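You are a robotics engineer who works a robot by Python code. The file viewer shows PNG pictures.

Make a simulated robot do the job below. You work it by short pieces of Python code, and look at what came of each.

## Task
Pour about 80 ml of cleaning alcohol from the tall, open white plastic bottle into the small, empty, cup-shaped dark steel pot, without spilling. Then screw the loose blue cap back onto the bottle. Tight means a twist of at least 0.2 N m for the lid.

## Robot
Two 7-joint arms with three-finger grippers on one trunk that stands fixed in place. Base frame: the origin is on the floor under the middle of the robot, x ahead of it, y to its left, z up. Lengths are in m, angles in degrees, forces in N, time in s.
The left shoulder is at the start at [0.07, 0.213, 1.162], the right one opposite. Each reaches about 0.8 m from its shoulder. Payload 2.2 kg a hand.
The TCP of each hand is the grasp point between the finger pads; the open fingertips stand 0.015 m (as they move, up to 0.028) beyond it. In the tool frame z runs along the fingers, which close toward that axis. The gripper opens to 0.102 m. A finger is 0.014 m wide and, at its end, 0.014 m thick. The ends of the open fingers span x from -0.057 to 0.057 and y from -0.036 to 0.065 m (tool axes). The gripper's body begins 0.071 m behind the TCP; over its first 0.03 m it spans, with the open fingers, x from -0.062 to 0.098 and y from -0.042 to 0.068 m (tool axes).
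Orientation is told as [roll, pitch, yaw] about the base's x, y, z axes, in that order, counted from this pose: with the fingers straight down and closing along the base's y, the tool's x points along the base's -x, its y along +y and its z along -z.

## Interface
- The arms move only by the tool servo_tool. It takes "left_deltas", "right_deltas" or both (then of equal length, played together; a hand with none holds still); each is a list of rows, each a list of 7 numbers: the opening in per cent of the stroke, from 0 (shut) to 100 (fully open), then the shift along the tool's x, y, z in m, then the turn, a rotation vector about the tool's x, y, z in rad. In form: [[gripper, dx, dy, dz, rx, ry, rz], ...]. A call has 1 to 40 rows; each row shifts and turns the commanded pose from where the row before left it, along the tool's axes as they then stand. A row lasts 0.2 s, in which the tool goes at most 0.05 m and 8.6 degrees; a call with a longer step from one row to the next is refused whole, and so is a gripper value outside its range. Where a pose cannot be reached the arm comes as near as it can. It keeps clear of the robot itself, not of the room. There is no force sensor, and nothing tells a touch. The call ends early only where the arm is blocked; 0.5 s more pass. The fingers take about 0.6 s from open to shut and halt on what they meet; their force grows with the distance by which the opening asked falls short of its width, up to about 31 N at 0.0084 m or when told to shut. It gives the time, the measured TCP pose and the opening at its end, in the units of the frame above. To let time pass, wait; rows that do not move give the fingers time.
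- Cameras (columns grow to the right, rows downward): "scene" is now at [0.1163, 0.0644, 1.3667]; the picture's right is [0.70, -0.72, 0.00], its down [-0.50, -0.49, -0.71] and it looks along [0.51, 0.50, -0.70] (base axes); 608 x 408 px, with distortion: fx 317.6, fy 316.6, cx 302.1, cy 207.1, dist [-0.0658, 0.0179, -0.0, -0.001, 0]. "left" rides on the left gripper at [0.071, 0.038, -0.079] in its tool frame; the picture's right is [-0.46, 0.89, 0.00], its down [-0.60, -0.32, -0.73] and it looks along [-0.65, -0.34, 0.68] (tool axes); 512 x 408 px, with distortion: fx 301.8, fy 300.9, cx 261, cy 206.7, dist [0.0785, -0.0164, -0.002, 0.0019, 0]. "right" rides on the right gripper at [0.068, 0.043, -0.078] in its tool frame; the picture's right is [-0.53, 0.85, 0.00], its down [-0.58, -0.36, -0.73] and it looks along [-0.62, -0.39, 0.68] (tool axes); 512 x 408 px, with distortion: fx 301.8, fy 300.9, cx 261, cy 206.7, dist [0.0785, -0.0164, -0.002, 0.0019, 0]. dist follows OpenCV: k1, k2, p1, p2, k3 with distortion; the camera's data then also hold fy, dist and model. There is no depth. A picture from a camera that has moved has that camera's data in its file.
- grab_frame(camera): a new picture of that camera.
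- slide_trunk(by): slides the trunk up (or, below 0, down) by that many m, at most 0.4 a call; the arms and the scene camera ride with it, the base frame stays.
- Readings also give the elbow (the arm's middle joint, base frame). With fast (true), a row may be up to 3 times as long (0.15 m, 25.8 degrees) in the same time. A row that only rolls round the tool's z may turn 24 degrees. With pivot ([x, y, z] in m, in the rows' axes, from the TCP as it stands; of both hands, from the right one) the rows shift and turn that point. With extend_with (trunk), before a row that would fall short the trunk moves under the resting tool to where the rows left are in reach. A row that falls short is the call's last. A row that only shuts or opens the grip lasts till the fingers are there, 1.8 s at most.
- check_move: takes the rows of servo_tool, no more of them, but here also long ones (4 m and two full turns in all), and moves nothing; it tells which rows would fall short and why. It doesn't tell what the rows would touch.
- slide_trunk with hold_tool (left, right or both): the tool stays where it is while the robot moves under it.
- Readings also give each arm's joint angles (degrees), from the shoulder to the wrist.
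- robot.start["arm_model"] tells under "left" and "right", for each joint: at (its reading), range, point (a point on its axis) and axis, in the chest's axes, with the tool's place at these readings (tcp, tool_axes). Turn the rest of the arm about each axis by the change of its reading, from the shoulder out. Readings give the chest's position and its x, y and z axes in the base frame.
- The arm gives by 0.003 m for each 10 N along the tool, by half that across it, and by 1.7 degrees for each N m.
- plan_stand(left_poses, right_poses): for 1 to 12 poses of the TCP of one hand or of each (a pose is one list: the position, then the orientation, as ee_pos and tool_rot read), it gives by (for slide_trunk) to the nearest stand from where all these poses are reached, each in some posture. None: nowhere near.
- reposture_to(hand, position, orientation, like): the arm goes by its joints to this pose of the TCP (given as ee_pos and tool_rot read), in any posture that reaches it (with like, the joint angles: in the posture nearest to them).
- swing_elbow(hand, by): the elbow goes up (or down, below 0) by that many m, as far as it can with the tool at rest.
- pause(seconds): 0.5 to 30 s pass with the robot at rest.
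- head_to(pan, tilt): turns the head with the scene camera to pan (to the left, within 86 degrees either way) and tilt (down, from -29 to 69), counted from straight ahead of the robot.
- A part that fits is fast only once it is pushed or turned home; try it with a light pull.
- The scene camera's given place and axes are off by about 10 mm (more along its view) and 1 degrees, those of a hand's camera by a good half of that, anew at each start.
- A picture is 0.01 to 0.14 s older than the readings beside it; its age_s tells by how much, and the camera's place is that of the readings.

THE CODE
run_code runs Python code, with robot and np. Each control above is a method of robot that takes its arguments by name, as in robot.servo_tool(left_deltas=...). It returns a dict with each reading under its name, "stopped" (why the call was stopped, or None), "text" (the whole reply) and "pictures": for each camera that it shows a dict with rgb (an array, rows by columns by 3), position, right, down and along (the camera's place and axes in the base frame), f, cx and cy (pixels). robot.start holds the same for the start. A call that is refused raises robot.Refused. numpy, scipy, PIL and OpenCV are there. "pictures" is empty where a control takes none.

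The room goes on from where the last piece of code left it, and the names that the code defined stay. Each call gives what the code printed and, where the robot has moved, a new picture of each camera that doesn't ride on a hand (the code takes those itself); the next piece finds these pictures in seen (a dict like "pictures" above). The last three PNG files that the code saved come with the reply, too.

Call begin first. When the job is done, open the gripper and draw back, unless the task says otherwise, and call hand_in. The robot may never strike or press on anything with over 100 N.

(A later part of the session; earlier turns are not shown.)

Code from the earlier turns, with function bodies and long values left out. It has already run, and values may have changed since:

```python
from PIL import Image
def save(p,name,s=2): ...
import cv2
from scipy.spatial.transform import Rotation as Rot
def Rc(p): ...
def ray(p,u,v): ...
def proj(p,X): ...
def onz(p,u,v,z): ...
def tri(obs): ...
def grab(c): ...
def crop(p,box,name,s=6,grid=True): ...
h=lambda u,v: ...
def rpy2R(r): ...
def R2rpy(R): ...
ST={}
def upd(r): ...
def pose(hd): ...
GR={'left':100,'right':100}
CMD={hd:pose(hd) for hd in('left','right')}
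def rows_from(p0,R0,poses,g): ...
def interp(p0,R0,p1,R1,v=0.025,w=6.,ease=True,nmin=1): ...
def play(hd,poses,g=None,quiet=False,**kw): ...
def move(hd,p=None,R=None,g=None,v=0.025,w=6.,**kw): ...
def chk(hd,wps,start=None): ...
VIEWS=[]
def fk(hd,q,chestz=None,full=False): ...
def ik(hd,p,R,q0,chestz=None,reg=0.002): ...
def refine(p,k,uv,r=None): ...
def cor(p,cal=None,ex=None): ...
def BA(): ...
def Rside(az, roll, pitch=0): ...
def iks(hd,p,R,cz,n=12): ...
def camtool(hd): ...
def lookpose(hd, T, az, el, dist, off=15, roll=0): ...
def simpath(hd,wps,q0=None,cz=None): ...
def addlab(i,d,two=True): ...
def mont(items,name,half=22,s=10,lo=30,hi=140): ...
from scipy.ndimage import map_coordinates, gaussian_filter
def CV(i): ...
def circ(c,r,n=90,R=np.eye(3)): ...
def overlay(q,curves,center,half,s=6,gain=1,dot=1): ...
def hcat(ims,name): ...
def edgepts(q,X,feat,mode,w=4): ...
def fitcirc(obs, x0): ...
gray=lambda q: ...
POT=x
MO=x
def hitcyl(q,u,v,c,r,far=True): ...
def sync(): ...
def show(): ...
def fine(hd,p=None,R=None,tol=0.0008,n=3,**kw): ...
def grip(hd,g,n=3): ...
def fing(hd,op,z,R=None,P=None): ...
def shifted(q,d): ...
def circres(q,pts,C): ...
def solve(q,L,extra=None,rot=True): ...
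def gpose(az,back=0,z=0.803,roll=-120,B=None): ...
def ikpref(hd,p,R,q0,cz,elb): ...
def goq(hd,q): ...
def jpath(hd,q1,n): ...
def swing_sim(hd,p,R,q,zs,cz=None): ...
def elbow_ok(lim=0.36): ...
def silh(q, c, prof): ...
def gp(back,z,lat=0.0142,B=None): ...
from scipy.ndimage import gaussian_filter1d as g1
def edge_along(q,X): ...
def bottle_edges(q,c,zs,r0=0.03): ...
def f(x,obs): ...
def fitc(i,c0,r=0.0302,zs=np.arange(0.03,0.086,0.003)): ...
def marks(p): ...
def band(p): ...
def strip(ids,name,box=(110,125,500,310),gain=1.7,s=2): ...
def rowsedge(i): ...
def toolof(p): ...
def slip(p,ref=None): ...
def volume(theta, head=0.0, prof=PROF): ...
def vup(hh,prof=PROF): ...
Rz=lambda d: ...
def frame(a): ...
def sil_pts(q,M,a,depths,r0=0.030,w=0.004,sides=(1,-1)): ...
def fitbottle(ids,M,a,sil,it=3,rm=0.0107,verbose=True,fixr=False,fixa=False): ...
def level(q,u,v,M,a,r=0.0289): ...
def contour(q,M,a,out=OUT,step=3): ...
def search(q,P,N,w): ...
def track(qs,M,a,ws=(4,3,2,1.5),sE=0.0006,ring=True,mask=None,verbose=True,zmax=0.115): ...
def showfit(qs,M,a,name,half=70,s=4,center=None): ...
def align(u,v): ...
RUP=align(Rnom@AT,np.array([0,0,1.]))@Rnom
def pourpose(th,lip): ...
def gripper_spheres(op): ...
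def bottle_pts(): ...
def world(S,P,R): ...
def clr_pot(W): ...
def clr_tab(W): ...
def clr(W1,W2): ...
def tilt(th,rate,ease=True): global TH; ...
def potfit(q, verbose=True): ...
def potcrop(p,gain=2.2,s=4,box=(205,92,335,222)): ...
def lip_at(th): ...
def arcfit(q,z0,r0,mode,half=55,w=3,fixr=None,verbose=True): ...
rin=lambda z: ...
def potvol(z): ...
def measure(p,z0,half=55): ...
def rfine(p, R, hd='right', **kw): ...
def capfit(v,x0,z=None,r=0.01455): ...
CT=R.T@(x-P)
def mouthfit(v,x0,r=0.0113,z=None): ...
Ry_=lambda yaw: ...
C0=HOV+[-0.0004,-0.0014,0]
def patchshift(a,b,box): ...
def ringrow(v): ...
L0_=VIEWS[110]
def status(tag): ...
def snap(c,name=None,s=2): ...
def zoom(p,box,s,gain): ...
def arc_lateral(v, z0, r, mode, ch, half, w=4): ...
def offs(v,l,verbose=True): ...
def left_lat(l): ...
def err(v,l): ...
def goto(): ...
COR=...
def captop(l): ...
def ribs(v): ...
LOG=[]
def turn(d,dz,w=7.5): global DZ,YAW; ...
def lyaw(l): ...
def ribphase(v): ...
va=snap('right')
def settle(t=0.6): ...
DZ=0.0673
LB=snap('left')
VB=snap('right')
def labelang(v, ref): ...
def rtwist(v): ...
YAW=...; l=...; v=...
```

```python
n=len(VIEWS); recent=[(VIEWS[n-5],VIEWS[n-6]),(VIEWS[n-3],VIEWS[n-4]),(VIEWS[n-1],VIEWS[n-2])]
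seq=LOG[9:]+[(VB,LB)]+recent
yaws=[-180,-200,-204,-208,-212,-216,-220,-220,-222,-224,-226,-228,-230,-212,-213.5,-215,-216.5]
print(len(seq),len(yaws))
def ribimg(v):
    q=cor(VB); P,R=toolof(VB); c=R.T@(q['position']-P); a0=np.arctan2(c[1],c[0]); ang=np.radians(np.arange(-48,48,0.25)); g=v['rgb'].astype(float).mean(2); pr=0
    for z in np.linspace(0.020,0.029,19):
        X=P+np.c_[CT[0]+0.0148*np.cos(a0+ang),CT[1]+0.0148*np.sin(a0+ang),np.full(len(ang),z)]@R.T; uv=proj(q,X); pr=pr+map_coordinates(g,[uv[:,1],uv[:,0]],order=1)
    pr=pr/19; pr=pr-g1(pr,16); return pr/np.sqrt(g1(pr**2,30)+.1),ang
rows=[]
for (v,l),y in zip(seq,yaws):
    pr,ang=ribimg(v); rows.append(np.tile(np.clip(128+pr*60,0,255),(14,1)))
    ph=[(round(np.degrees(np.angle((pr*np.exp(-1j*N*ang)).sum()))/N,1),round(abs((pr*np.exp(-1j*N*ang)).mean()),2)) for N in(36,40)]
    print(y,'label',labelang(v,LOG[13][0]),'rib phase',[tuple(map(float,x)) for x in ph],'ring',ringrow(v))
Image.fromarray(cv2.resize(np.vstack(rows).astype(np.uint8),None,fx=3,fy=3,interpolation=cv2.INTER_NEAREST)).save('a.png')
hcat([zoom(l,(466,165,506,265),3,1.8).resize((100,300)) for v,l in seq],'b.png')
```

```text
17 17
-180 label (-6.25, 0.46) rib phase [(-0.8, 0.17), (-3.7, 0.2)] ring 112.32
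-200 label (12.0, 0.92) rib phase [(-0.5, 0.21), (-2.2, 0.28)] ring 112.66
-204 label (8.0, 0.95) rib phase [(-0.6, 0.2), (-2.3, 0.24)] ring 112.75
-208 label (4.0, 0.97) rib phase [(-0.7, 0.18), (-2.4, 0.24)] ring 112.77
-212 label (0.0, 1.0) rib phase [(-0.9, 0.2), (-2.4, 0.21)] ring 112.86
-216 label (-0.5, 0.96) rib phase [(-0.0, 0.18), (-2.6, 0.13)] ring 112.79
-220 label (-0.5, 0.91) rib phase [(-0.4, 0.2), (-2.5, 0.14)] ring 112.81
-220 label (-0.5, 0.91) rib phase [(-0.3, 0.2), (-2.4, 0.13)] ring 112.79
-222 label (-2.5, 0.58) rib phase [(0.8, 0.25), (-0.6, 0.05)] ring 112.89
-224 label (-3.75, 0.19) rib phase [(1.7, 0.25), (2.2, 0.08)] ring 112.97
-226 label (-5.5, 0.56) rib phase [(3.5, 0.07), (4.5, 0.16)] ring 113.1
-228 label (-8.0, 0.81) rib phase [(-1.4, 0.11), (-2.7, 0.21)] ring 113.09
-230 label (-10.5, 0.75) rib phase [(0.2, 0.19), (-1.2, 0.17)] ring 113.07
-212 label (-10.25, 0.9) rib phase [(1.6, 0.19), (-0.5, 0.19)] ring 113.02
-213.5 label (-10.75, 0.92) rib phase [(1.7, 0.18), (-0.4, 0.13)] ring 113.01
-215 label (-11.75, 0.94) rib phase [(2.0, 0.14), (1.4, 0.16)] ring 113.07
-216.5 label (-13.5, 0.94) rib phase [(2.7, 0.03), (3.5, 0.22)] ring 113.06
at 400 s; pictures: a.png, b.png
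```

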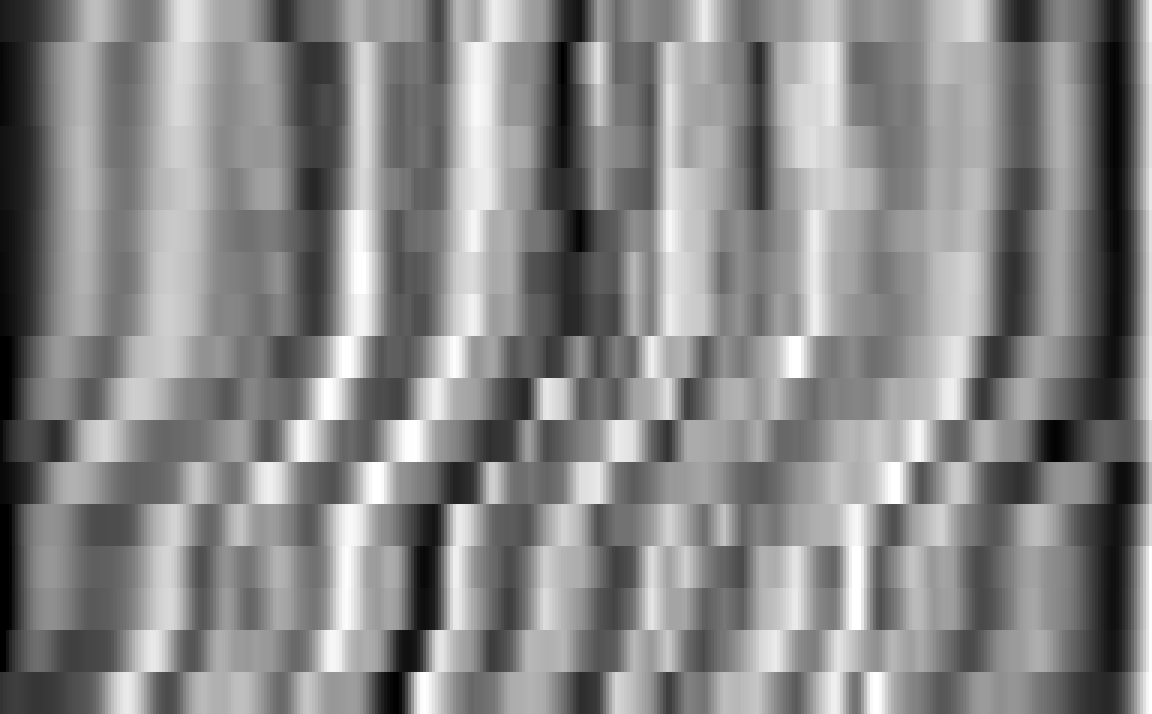

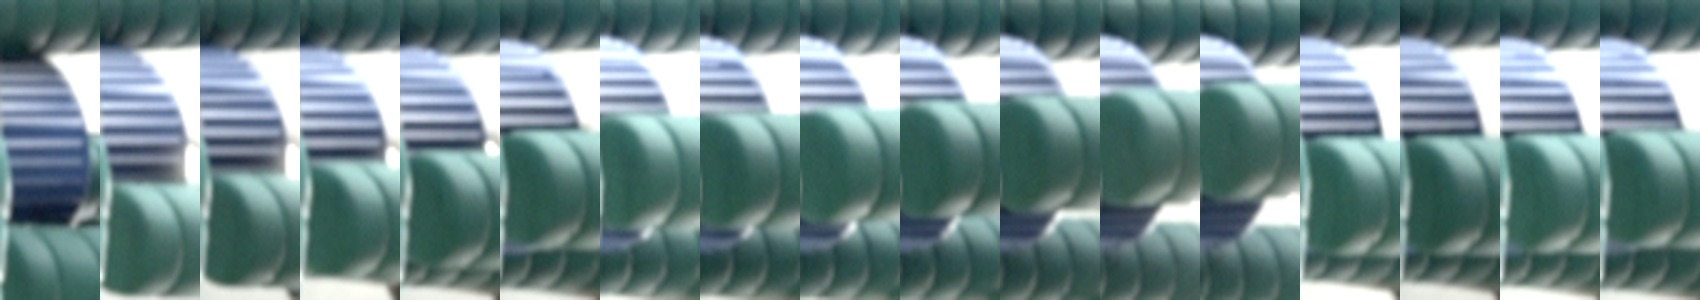

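```python
YAW+=1.0; move('right',C0+COR-[0,0,DZ],Ry_(YAW),quiet=True,w=0.5); settle(); l=snap('left'); v=snap('right'); print('twist left px',lyaw(l)-lyaw(LB),'right',round(rtwist(v),2))
def both(d,n):
    s=(1-np.cos(np.pi*np.arange(1,n+1)/n))/2; kw={}
    for hd in('left','right'):
        p0,R0=CMD[hd]; ps=[(p0+np.array(d)*x,R0) for x in s]; kw[hd+'_deltas']=rows_from(p0,R0,ps,GR[hd]); CMD[hd]=ps[-1]
    r=upd(robot.servo_tool(**kw)); print(r['stopped']); show()
d=np.array([0.012,0.014,-0.012])
print(chk('right',[(CMD['right'][0]+d,CMD['right'][1])]),chk('left',[(CMD['left'][0]+d,CMD['left'][1])]))
both(d,8); l2=snap('left'); print(rowsedge(len(VIEWS)-1))
if abs(ST['left_opening']-0.0778)<0.0008:
    grip('right',36,2); settle(); l3=snap('left'); print(rowsedge(len(VIEWS)-1),captop(l2),captop(l3),ST['left_opening'])
    grip('right',55,2)
    move('right',CMD['right'][0]+[0,0,0.05],v=0.01); snap('right','a.png'); snap('left','b.png')
```

```text
twist left px -3.04 right 0.29
every row is in reach every row is in reach
None
left [0.4222, 0.1925, 0.8237] [90.8, -28.7, -121.0] 0.0778 [-25.6, 7.3, 11.2, 109.5, -71.8, 38.8, 20.5] [-0.0338, 0.2553, 0.8718]
right [0.4164, 0.1854, 0.9243] [0.2, 0.0, 144.8] 0.0266 [98.1, -20.9, -104.1, 61.3, -74.9, 79.3, 114.9] [0.3377, -0.0805, 1.1841]
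chest [0.001, -0.0007, 1.1525] t 403.6
[145.2, 144.9, 287.0, 285.9]
right grip 36 opening 0.0342 pos [0.4163, 0.1865, 0.9249] [-0.3, 0.1, 144.7]
[145.1, 144.9, 287.0, 286.0] (501.8, 4) (498.6, 6) 0.0778
right grip 55 opening 0.0544 pos [0.4162, 0.1866, 0.9248] [-0.3, 0.1, 144.7]
right t 407.8 pos [0.4159 0.1842 0.9744] rpy [-0.3, 0.1, 144.7] err mm [-1.4 -0.4 -2.8] deg [ 0.  -0.   0.2] open 0.0544 q [103.3, -19.9, -99.9, 61.5, -72.2, 83.3, 114.6] elb [0.3372, -0.0848, 1.211] chest 1.1525
at 408 s; pictures: scene, a.png, b.png
```

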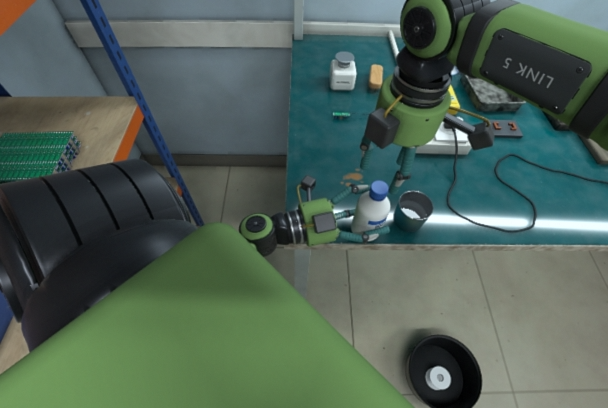

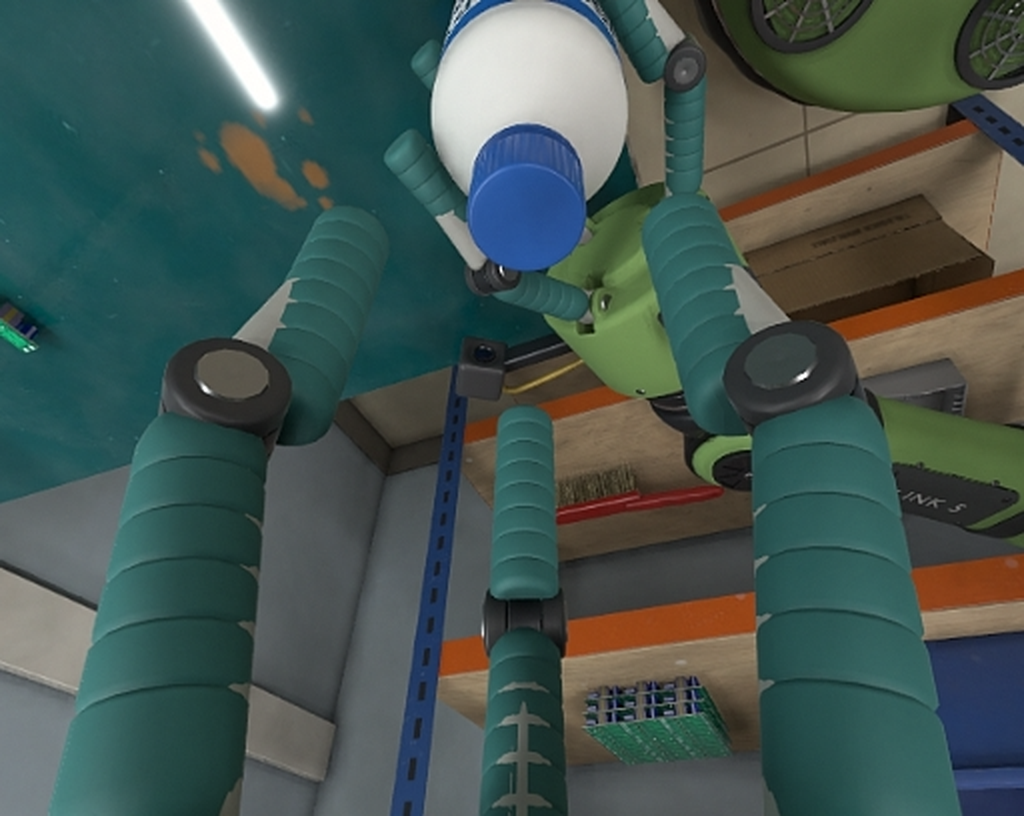

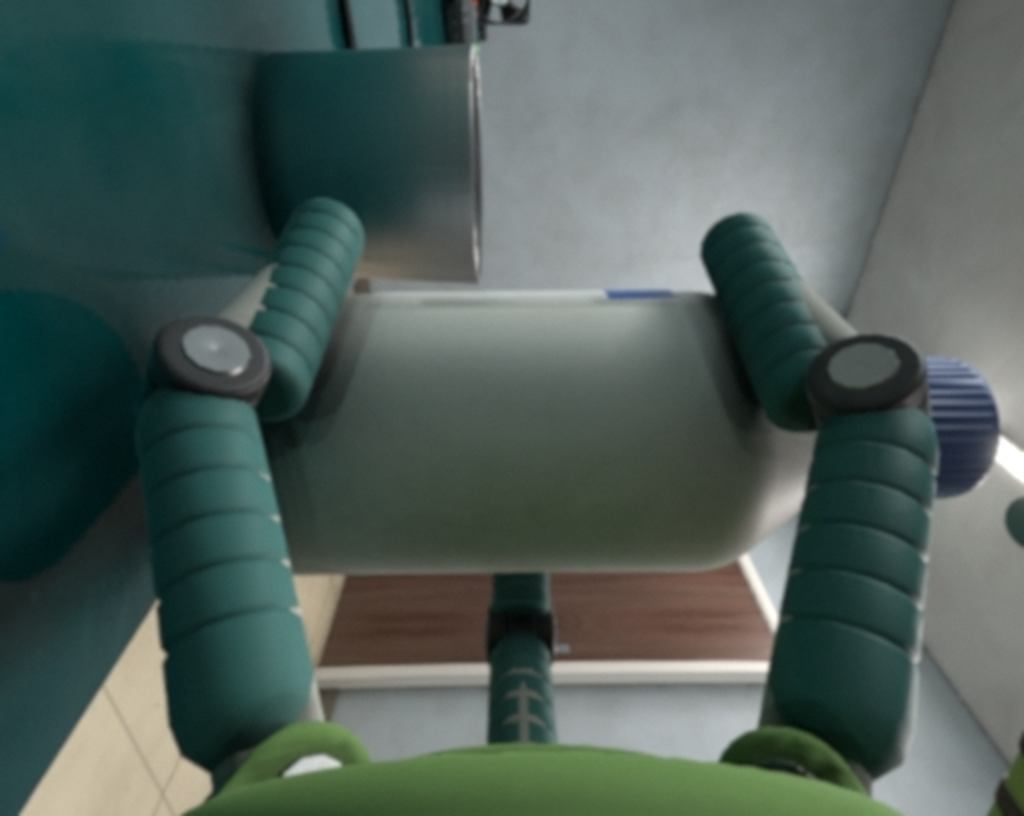

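```python
move('right',[0.41,0.12,1.03],Ry_(-150),v=0.015,g=100)
move('right',[0.42,0.0,1.03],Ry_(-60),v=0.02)
Rn=Rside(-30,-120); half=Rot.from_rotvec(Rot.from_matrix(Rn.T@RUP).as_rotvec()*0.5).as_matrix()
AZF=-17; RF=Rside(AZF,-120)@half
move('left',[0.46,0.28,0.825],RF,v=0.01,w=2.5); l=snap('left'); print(rowsedge(len(VIEWS)-1),captop(l))
r=upd(robot.slide_trunk(by=0.11,hold_tool='left')); print(r['stopped']); show()
CMD['right']=toolof(snap('right')); l=snap('left'); print(rowsedge(len(VIEWS)-1),captop(l),toolof(l)[0].round(4),CMD['left'][0])
a=np.radians(AZF); FWF=np.array([np.cos(a),np.sin(a),0]); RTF=np.array([np.sin(a),-np.cos(a),0])
PF=np.array([0.447,0.399,0])-RTF*0.011
wp=[(PF+[0,0,0.822],RF),(PF+[0,0,0.802],RF),(PF-FWF*0.085+[0,0,0.815],RF),(PF-FWF*0.09+[0,0,0.9],RF)]
simpath('left',wp); print(chk('left',wp))
```

```text
right t 411.4 pos [0.4101 0.1205 1.0273] rpy [-0.3, 0.0, -149.7] err mm [ 0.1  0.5 -2.7] deg [0.1 0.4 0.3] open 0.1002 q [105.9, -5.5, -91.3, 79.3, -73.8, 90.0, 54.4] elb [0.358, -0.1541, 1.2324] chest 1.1525
right t 416.1 pos [ 4.2120e-01 -2.0000e-04  1.0262e+00] rpy [0.2, 0.0, -59.7] err mm [ 1.2 -0.2 -3.8] deg [-0.1  0.1  0.3] open 0.1002 q [100.0, 16.7, -85.1, 99.6, -79.2, 95.9, -36.5] elb [0.3625, -0.2734, 1.2066] chest 1.1525
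left t 419.3 pos [0.459  0.2776 0.8248] rpy [91.0, -29.4, -107.6] err mm [-1.  -2.4 -0.2] deg [-0.4 -0.3 -0.1] open 0.0778 q [-20.6, 7.9, 17.8, 104.7, -70.4, 32.4, 22.5] elb [-0.0109, 0.2617, 0.8636] chest 1.153
[144.9, 145.0, 284.5, 284.6] (498.9, 25)
None
left [0.4589, 0.2775, 0.8244] [91.0, -29.4, -107.6] 0.0778 [-10.5, 1.0, 24.7, 75.1, -60.2, 49.2, -4.1] [0.041, 0.2307, 0.9606]
right [0.4207, -0.0013, 1.1372] [0.0, 0.1, -59.5] 0.1002 [100.4, 16.7, -85.6, 99.6, -79.0, 95.4, -36.6] [0.3599, -0.2721, 1.3187]
chest [0.0002, -0.0002, 1.263] t 421.6
[144.9, 145.0, 283.4, 284.5] (498.8, 26) [0.4609 0.2785 0.8249] [0.46  0.28  0.825]
[ -4.  17.  31.  54. -54.  62.  -4.] maxerr 0.0 elbow [0.076 0.314 0.977] max y-x 0.238
[  0.  18.  32.  45. -54.  66.  -9.] maxerr 0.0 elbow [0.096 0.319 0.98 ] max y-x 0.223
[-13.  18.  37.  56. -50.  70.  -5.] maxerr 0.0 elbow [0.028 0.321 0.983] max y-x 0.292
[-25.  17.  39.  83. -51.  59.  11.] maxerr 0.0 elbow [-0.03   0.317  0.996] max y-x 0.347
every row is in reach
at 422 s; pictures: scene
```

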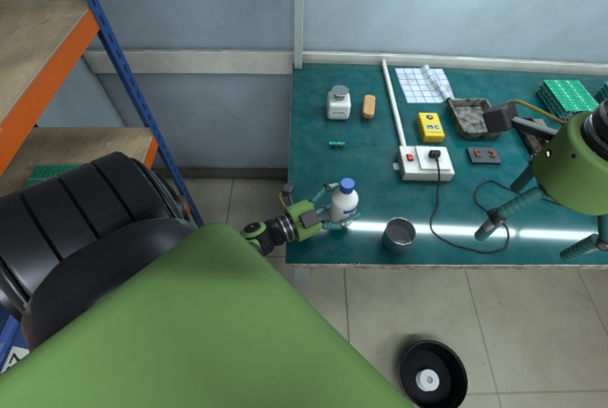

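```python
move('left',PF+[0,0,0.822],RF,v=0.01); move('left',PF+[0,0,0.806],RF,v=0.004); settle(); lref=snap('left')
prev=lref
for z in(0.8045,0.8033,0.8023,0.8013):
    move('left',PF+[0,0,z],RF,quiet=True); settle(); l=snap('left'); P,R=toolof(l)
    print(z,P.round(4),np.degrees(Rot.from_matrix(R@RF.T).as_rotvec()).round(2),'strip',patchshift(lref,l,(205,20,262,110))[:2],'edge',patchshift(lref,l,(70,20,110,110))[:2],'cap',captop(l),ST['left_opening'])
save(l,'a.png')
```

```text
left t 425.3 pos [0.4512 0.4084 0.8225] rpy [91.0, -29.5, -107.6] err mm [ 1.  -1.1  0.5] deg [-0.5 -0.3 -0.1] open 0.0778 q [-3.5, 17.2, 30.2, 53.7, -52.7, 62.4, -4.7] elb [0.0794, 0.3172, 0.9791] chest 1.2631
left t 426.9 pos [0.4505 0.4087 0.8051] rpy [91.0, -29.4, -107.6] err mm [ 0.3 -0.8 -0.9] deg [-0.4 -0.3 -0.1] open 0.0778 q [-0.5, 17.8, 30.2, 46.1, -52.1, 65.4, -8.8] elb [0.0926, 0.3199, 0.982] chest 1.2631
0.8045 [0.4511 0.4077 0.8048] [-0.35 -0.27 -0.33] strip (0.95, 0.02) edge (0.09, -0.04) cap (498.7, 26) 0.0778
0.8033 [0.4508 0.4077 0.8035] [-0.3  -0.33 -0.19] strip (1.74, 0.18) edge (7.1, 2.96) cap (498.7, 27) 0.0778
0.8023 [0.45   0.4074 0.8019] [-0.21 -0.3  -0.29] strip (2.49, -0.24) edge (7.19, 2.93) cap (498.8, 27) 0.0778
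0.8013 [0.45   0.4074 0.8019] [-0.23 -0.38 -0.31] strip (2.05, -0.25) edge (8.95, 4.01) cap (498.7, 26) 0.0778
at 432 s; pictures: scene, a.png
```

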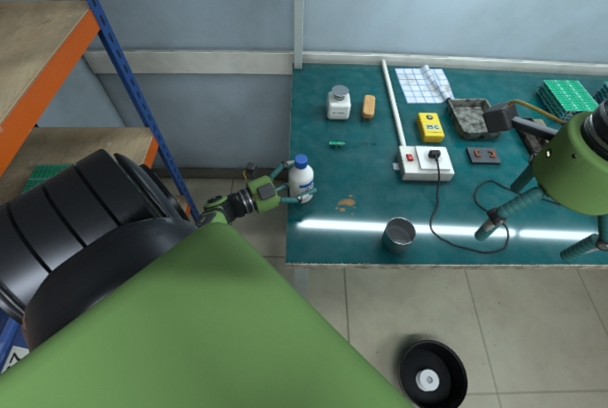

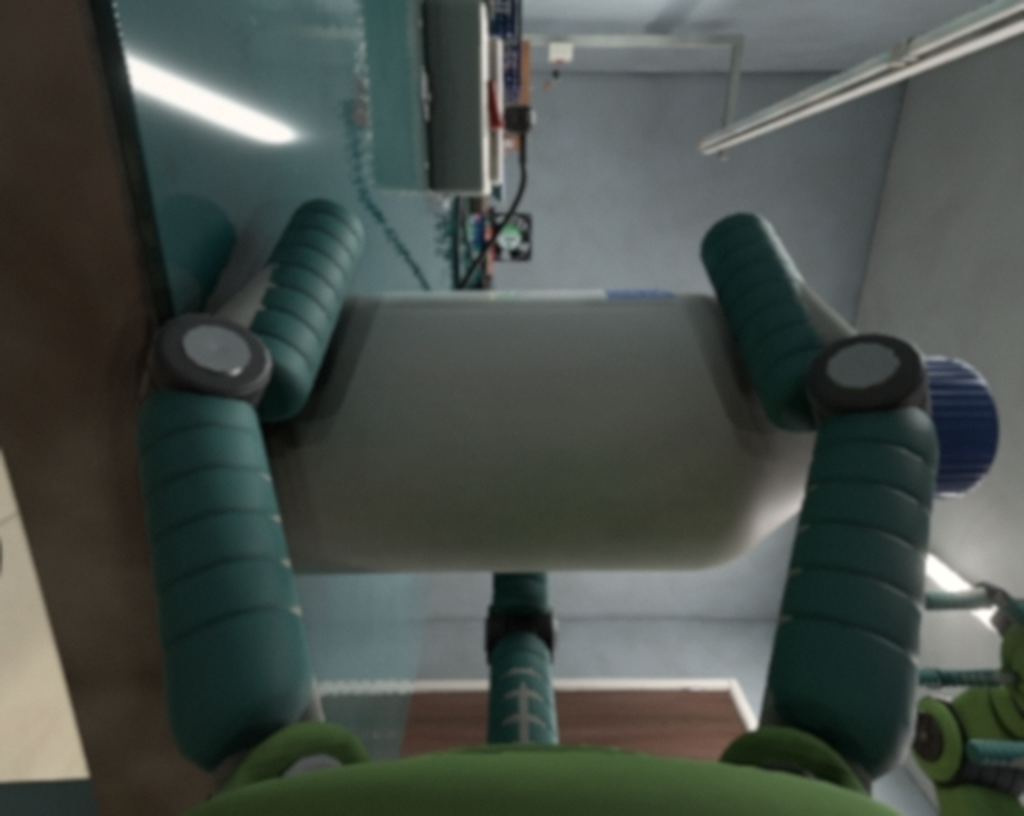

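```python
move('left',PF+[0,0,0.802],RF,quiet=True); settle()
grip('left',79,2); grip('left',84,2); settle()
move('left',PF+[0,0,0.806],RF,quiet=True); settle(); grip('left',90,2)
move('left',PF-RTF*0.0015+[0,0,0.811],RF,quiet=True,v=0.003); settle(); grip('left',100,2)
move('left',PF-RTF*0.003+[0,0,0.814],RF,quiet=True,v=0.003); settle()
l=snap('left','a.png'); print(rowsedge(len(VIEWS)-1),'at approach',rowsedge(32))
p=snap('scene'); crop(p,(200,110,360,230),'c.png',6)
```

```text
left grip 79 opening 0.0788 pos [0.4503, 0.4074, 0.8024] [90.6, -29.3, -107.5]
left grip 84 opening 0.0836 pos [0.4503, 0.4062, 0.8037] [90.6, -29.2, -107.5]
left grip 90 opening 0.0899 pos [0.4514, 0.4086, 0.8069] [90.6, -29.3, -107.5]
left grip 100 opening 0.0997 pos [0.4523, 0.4089, 0.812] [90.6, -29.3, -107.5]
[156.9, 154.9, 288.7, 288.7] at approach [147.1, 151.6, 284.8, 284.9]
at 442 s; pictures: scene, a.png, c.png
```

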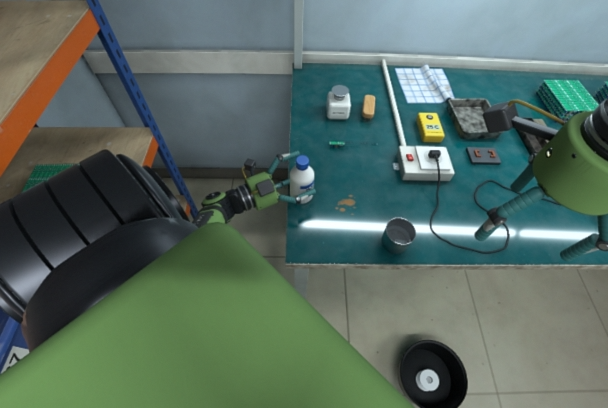

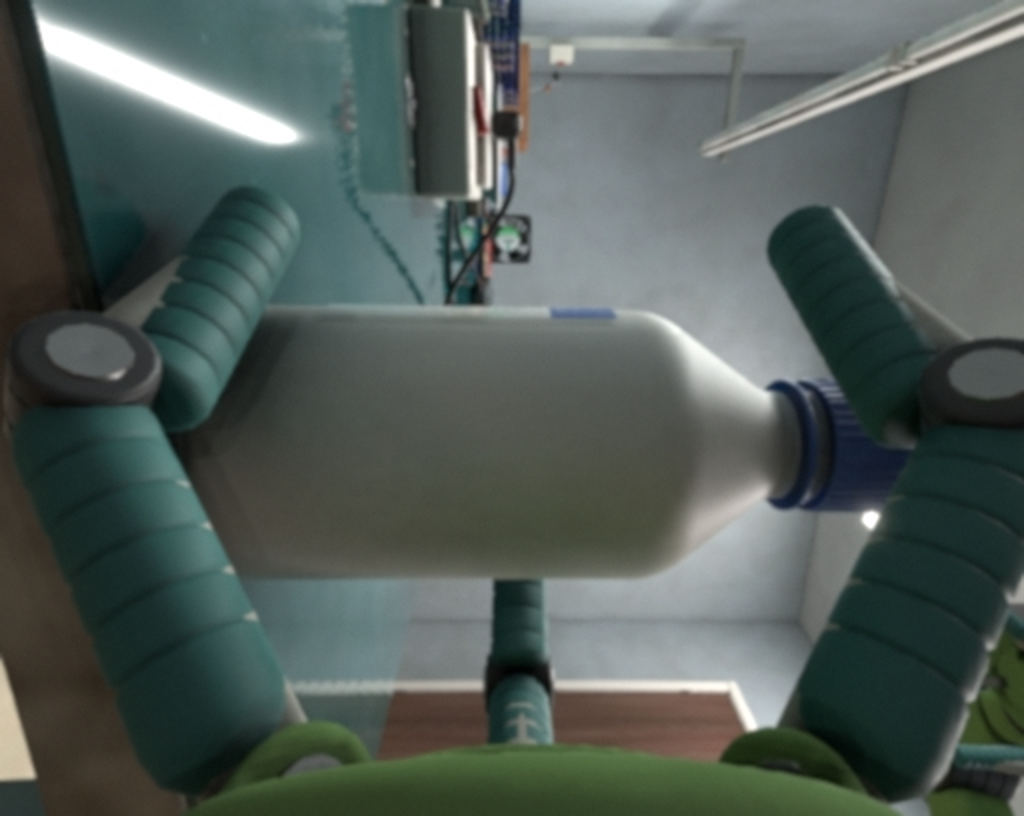

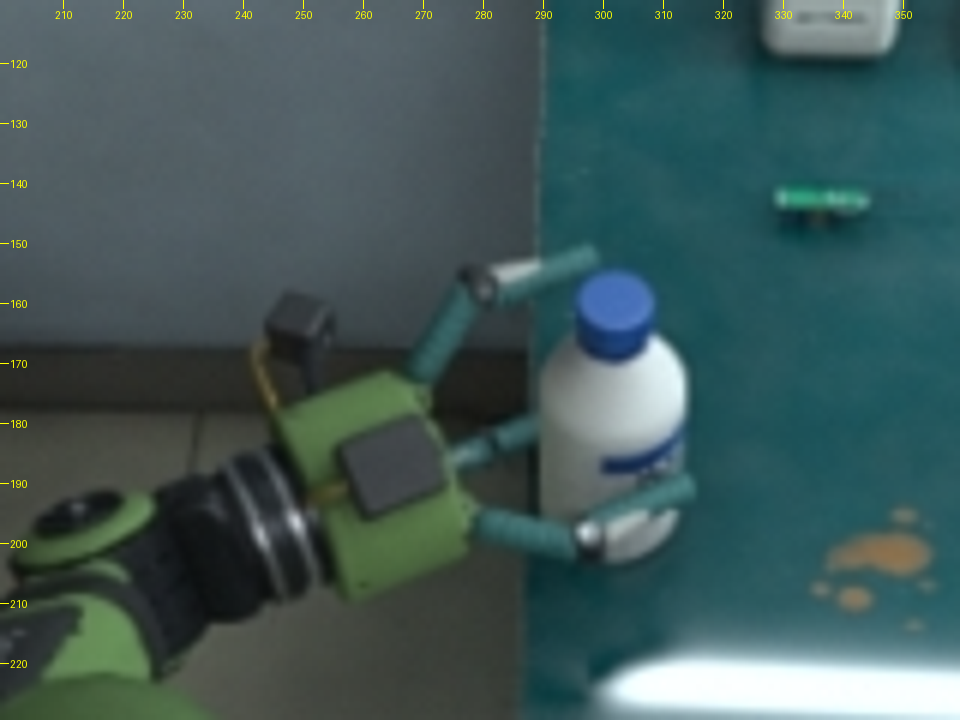

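```python
move('left',PF-RTF*0.003-FWF*0.06+[0,0,0.816],RF,v=0.008)
move('left',PF-RTF*0.003-FWF*0.09+[0,0,0.885],RF,v=0.012); settle(); l=snap('left'); crop(l,(0,20,360,200),'a.png',4,False)
upd(robot.swing_elbow(hand='left',by=-0.01)); print(ST['left_elbow'])
w=lookpose('right',POT[:3]-[0,0,0.015],-10,62,0.30,12); print(w[0].round(3),R2rpy(w[1]).round(0),chk('right',[w]))
```

```text
left t 443.9 pos [0.3946 0.4272 0.8173] rpy [90.6, -29.3, -107.5] err mm [ 0.9 -2.7  1.3] deg [-0.2 -0.  -0.2] open 0.0997 q [-10.2, 17.6, 34.9, 55.4, -51.4, 67.7, -4.6] elb [0.0433, 0.3211, 0.9807] chest 1.2636
left t 446.1 pos [0.3646 0.4385 0.8843] rpy [90.5, -29.2, -107.5] err mm [-0.4 -0.2 -0.7] deg [-0.1  0.  -0.3] open 0.0997 q [-23.5, 17.3, 37.9, 79.0, -49.9, 60.7, 8.1] elb [-0.0203, 0.322, 0.9937] chest 1.2636
[-0.008, 0.3036, 0.9846]
[0.44  0.149 0.973] [ 4.  6. 23.] every row is in reach
at 448 s; pictures: scene, a.png
```

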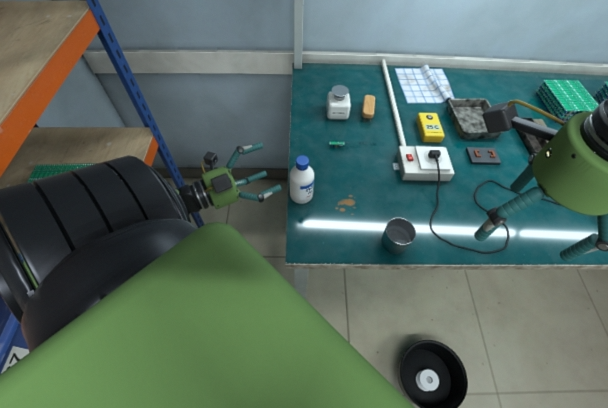

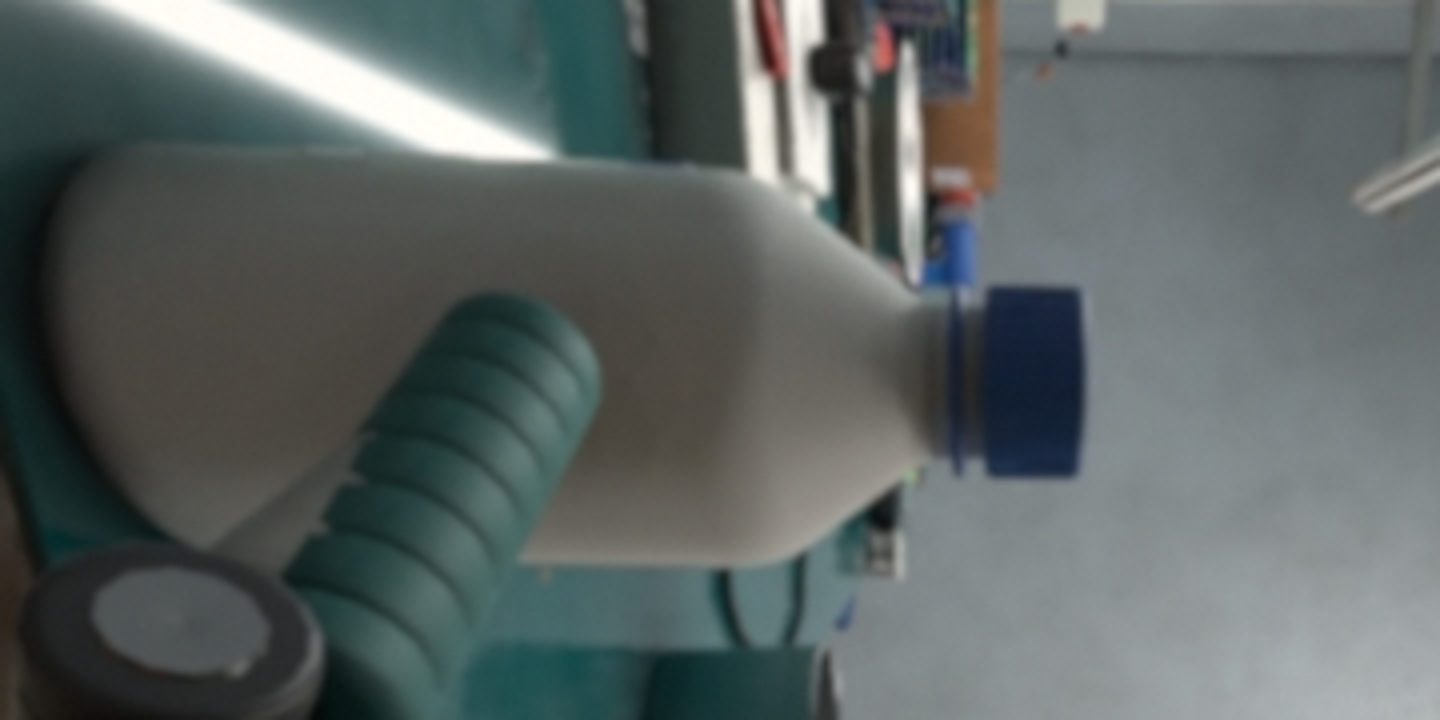

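```python
wl=(np.array([0.355,0.425,0.99]),RF); simpath('left',[wl])
move('left',*wl,v=0.015)
move('right',*w,v=0.02); settle(); v=snap('right','a.png'); measure(v,0.7758,60)
move('right',[0.40,-0.12,1.12],[0,0,0],v=0.025); settle()
p=snap('scene'); crop(p,(250,50,520,280),'b.png',4,False)
print('cap top',onz(cor(p),302,159.5,0.888).round(3),'first place',MO[:2].round(3)); show()
```

```text
[-31.  14.  46. 106. -59.  54.  30.] maxerr 0.0 elbow [-0.062  0.307  1.008] max y-x 0.369
left t 450.0 pos [0.3562 0.4232 0.9889] rpy [90.7, -29.2, -107.4] err mm [ 1.2 -1.8 -1.1] deg [-0.1 -0.1 -0.1] open 0.0997 q [-31.2, 14.1, 45.9, 105.8, -59.2, 54.3, 30.6] elb [-0.0637, 0.3079, 1.0038] chest 1.2633
right t 454.1 pos [0.4406 0.1504 0.973 ] rpy [4.2, 5.9, 22.3] err mm [1.1 1.3 0.2] deg [ 0.   0.3 -0.4] open 0.1002 q [81.1, -14.8, -93.6, 55.9, -89.2, 84.9, -131.5] elb [0.3515, -0.1076, 1.2166] chest 1.2634
level z 0.7759 vol 80.4 | free fit [0.7755 0.0322]
right t 458.6 pos [ 0.3987 -0.1195  1.1198] rpy [0.2, 0.0, 0.0] err mm [-1.3  0.5 -0.2] deg [ 0.2 -0.  -0. ] open 0.1002 q [97.8, 39.9, -85.0, 117.6, -79.9, 95.9, -101.6] elb [0.3184, -0.3867, 1.301] chest 1.2639
cap top [0.446 0.395 0.888] first place [0.443 0.406]
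left [0.3562, 0.4232, 0.989] [90.6, -29.2, -107.6] 0.0997 [-31.1, 14.1, 45.9, 105.7, -59.1, 54.4, 30.4] [-0.0637, 0.3079, 1.0038]
right [0.3989, -0.1196, 1.1197] [0.1, 0.1, -0.1] 0.1002 [97.9, 39.9, -85.1, 117.5, -79.9, 95.8, -101.6] [0.3184, -0.3867, 1.301]
chest [0.0002, -0.0005, 1.2639] t 459.2
at 459 s; pictures: scene, a.png, b.png
```

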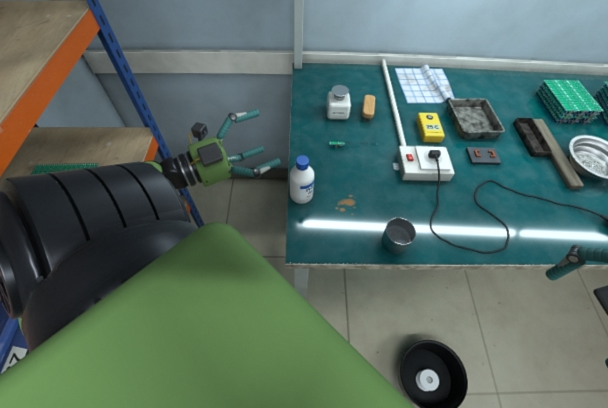

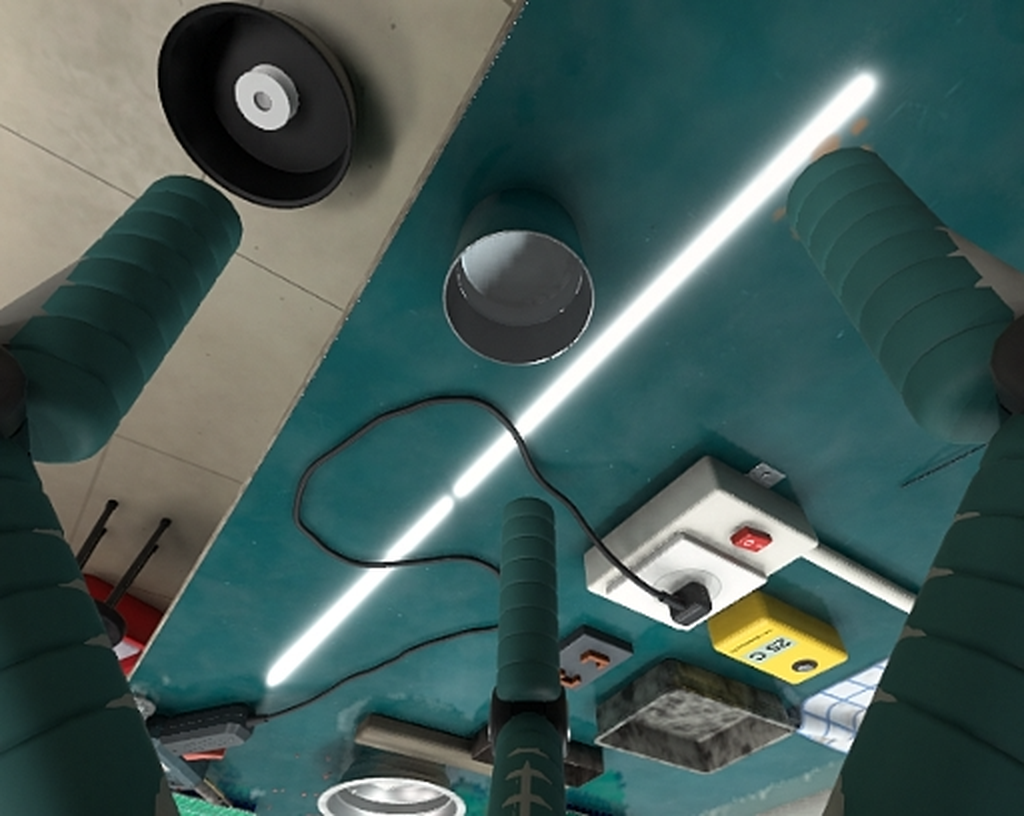

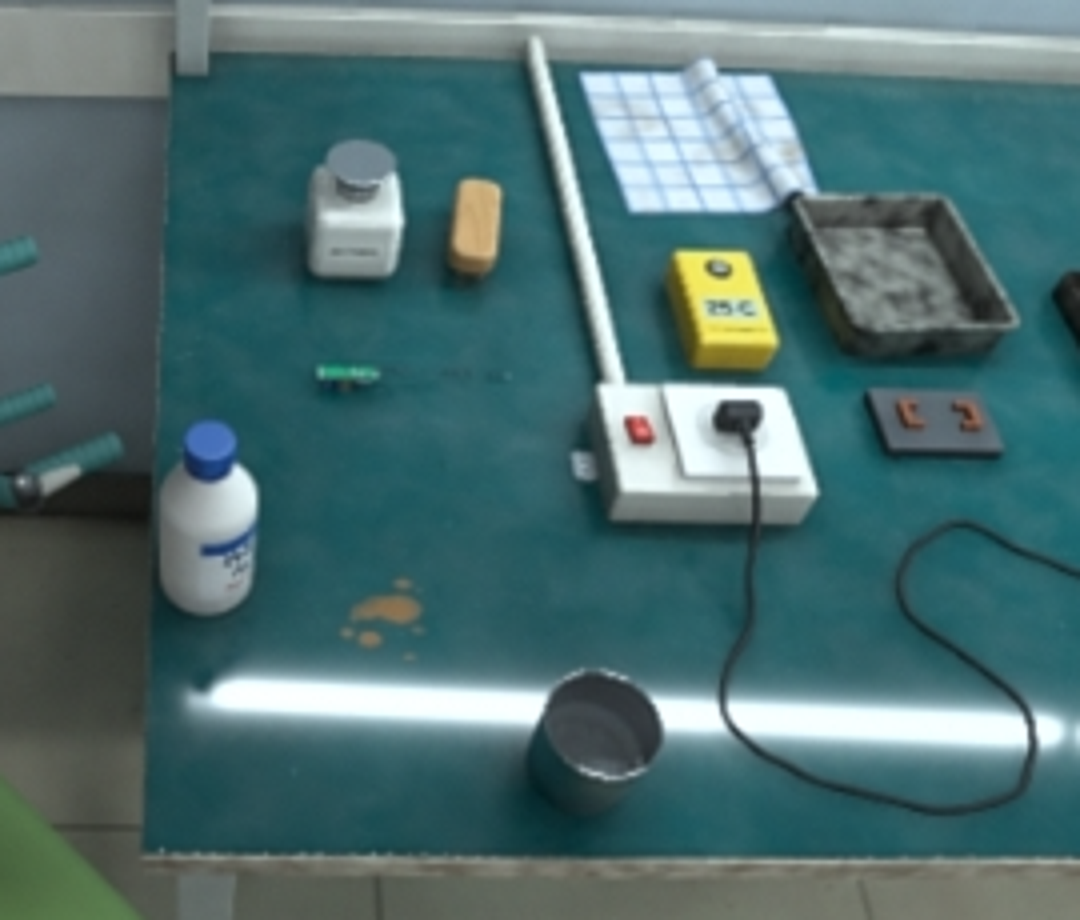

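Request:
hand_in()

```text
Handed in.
```

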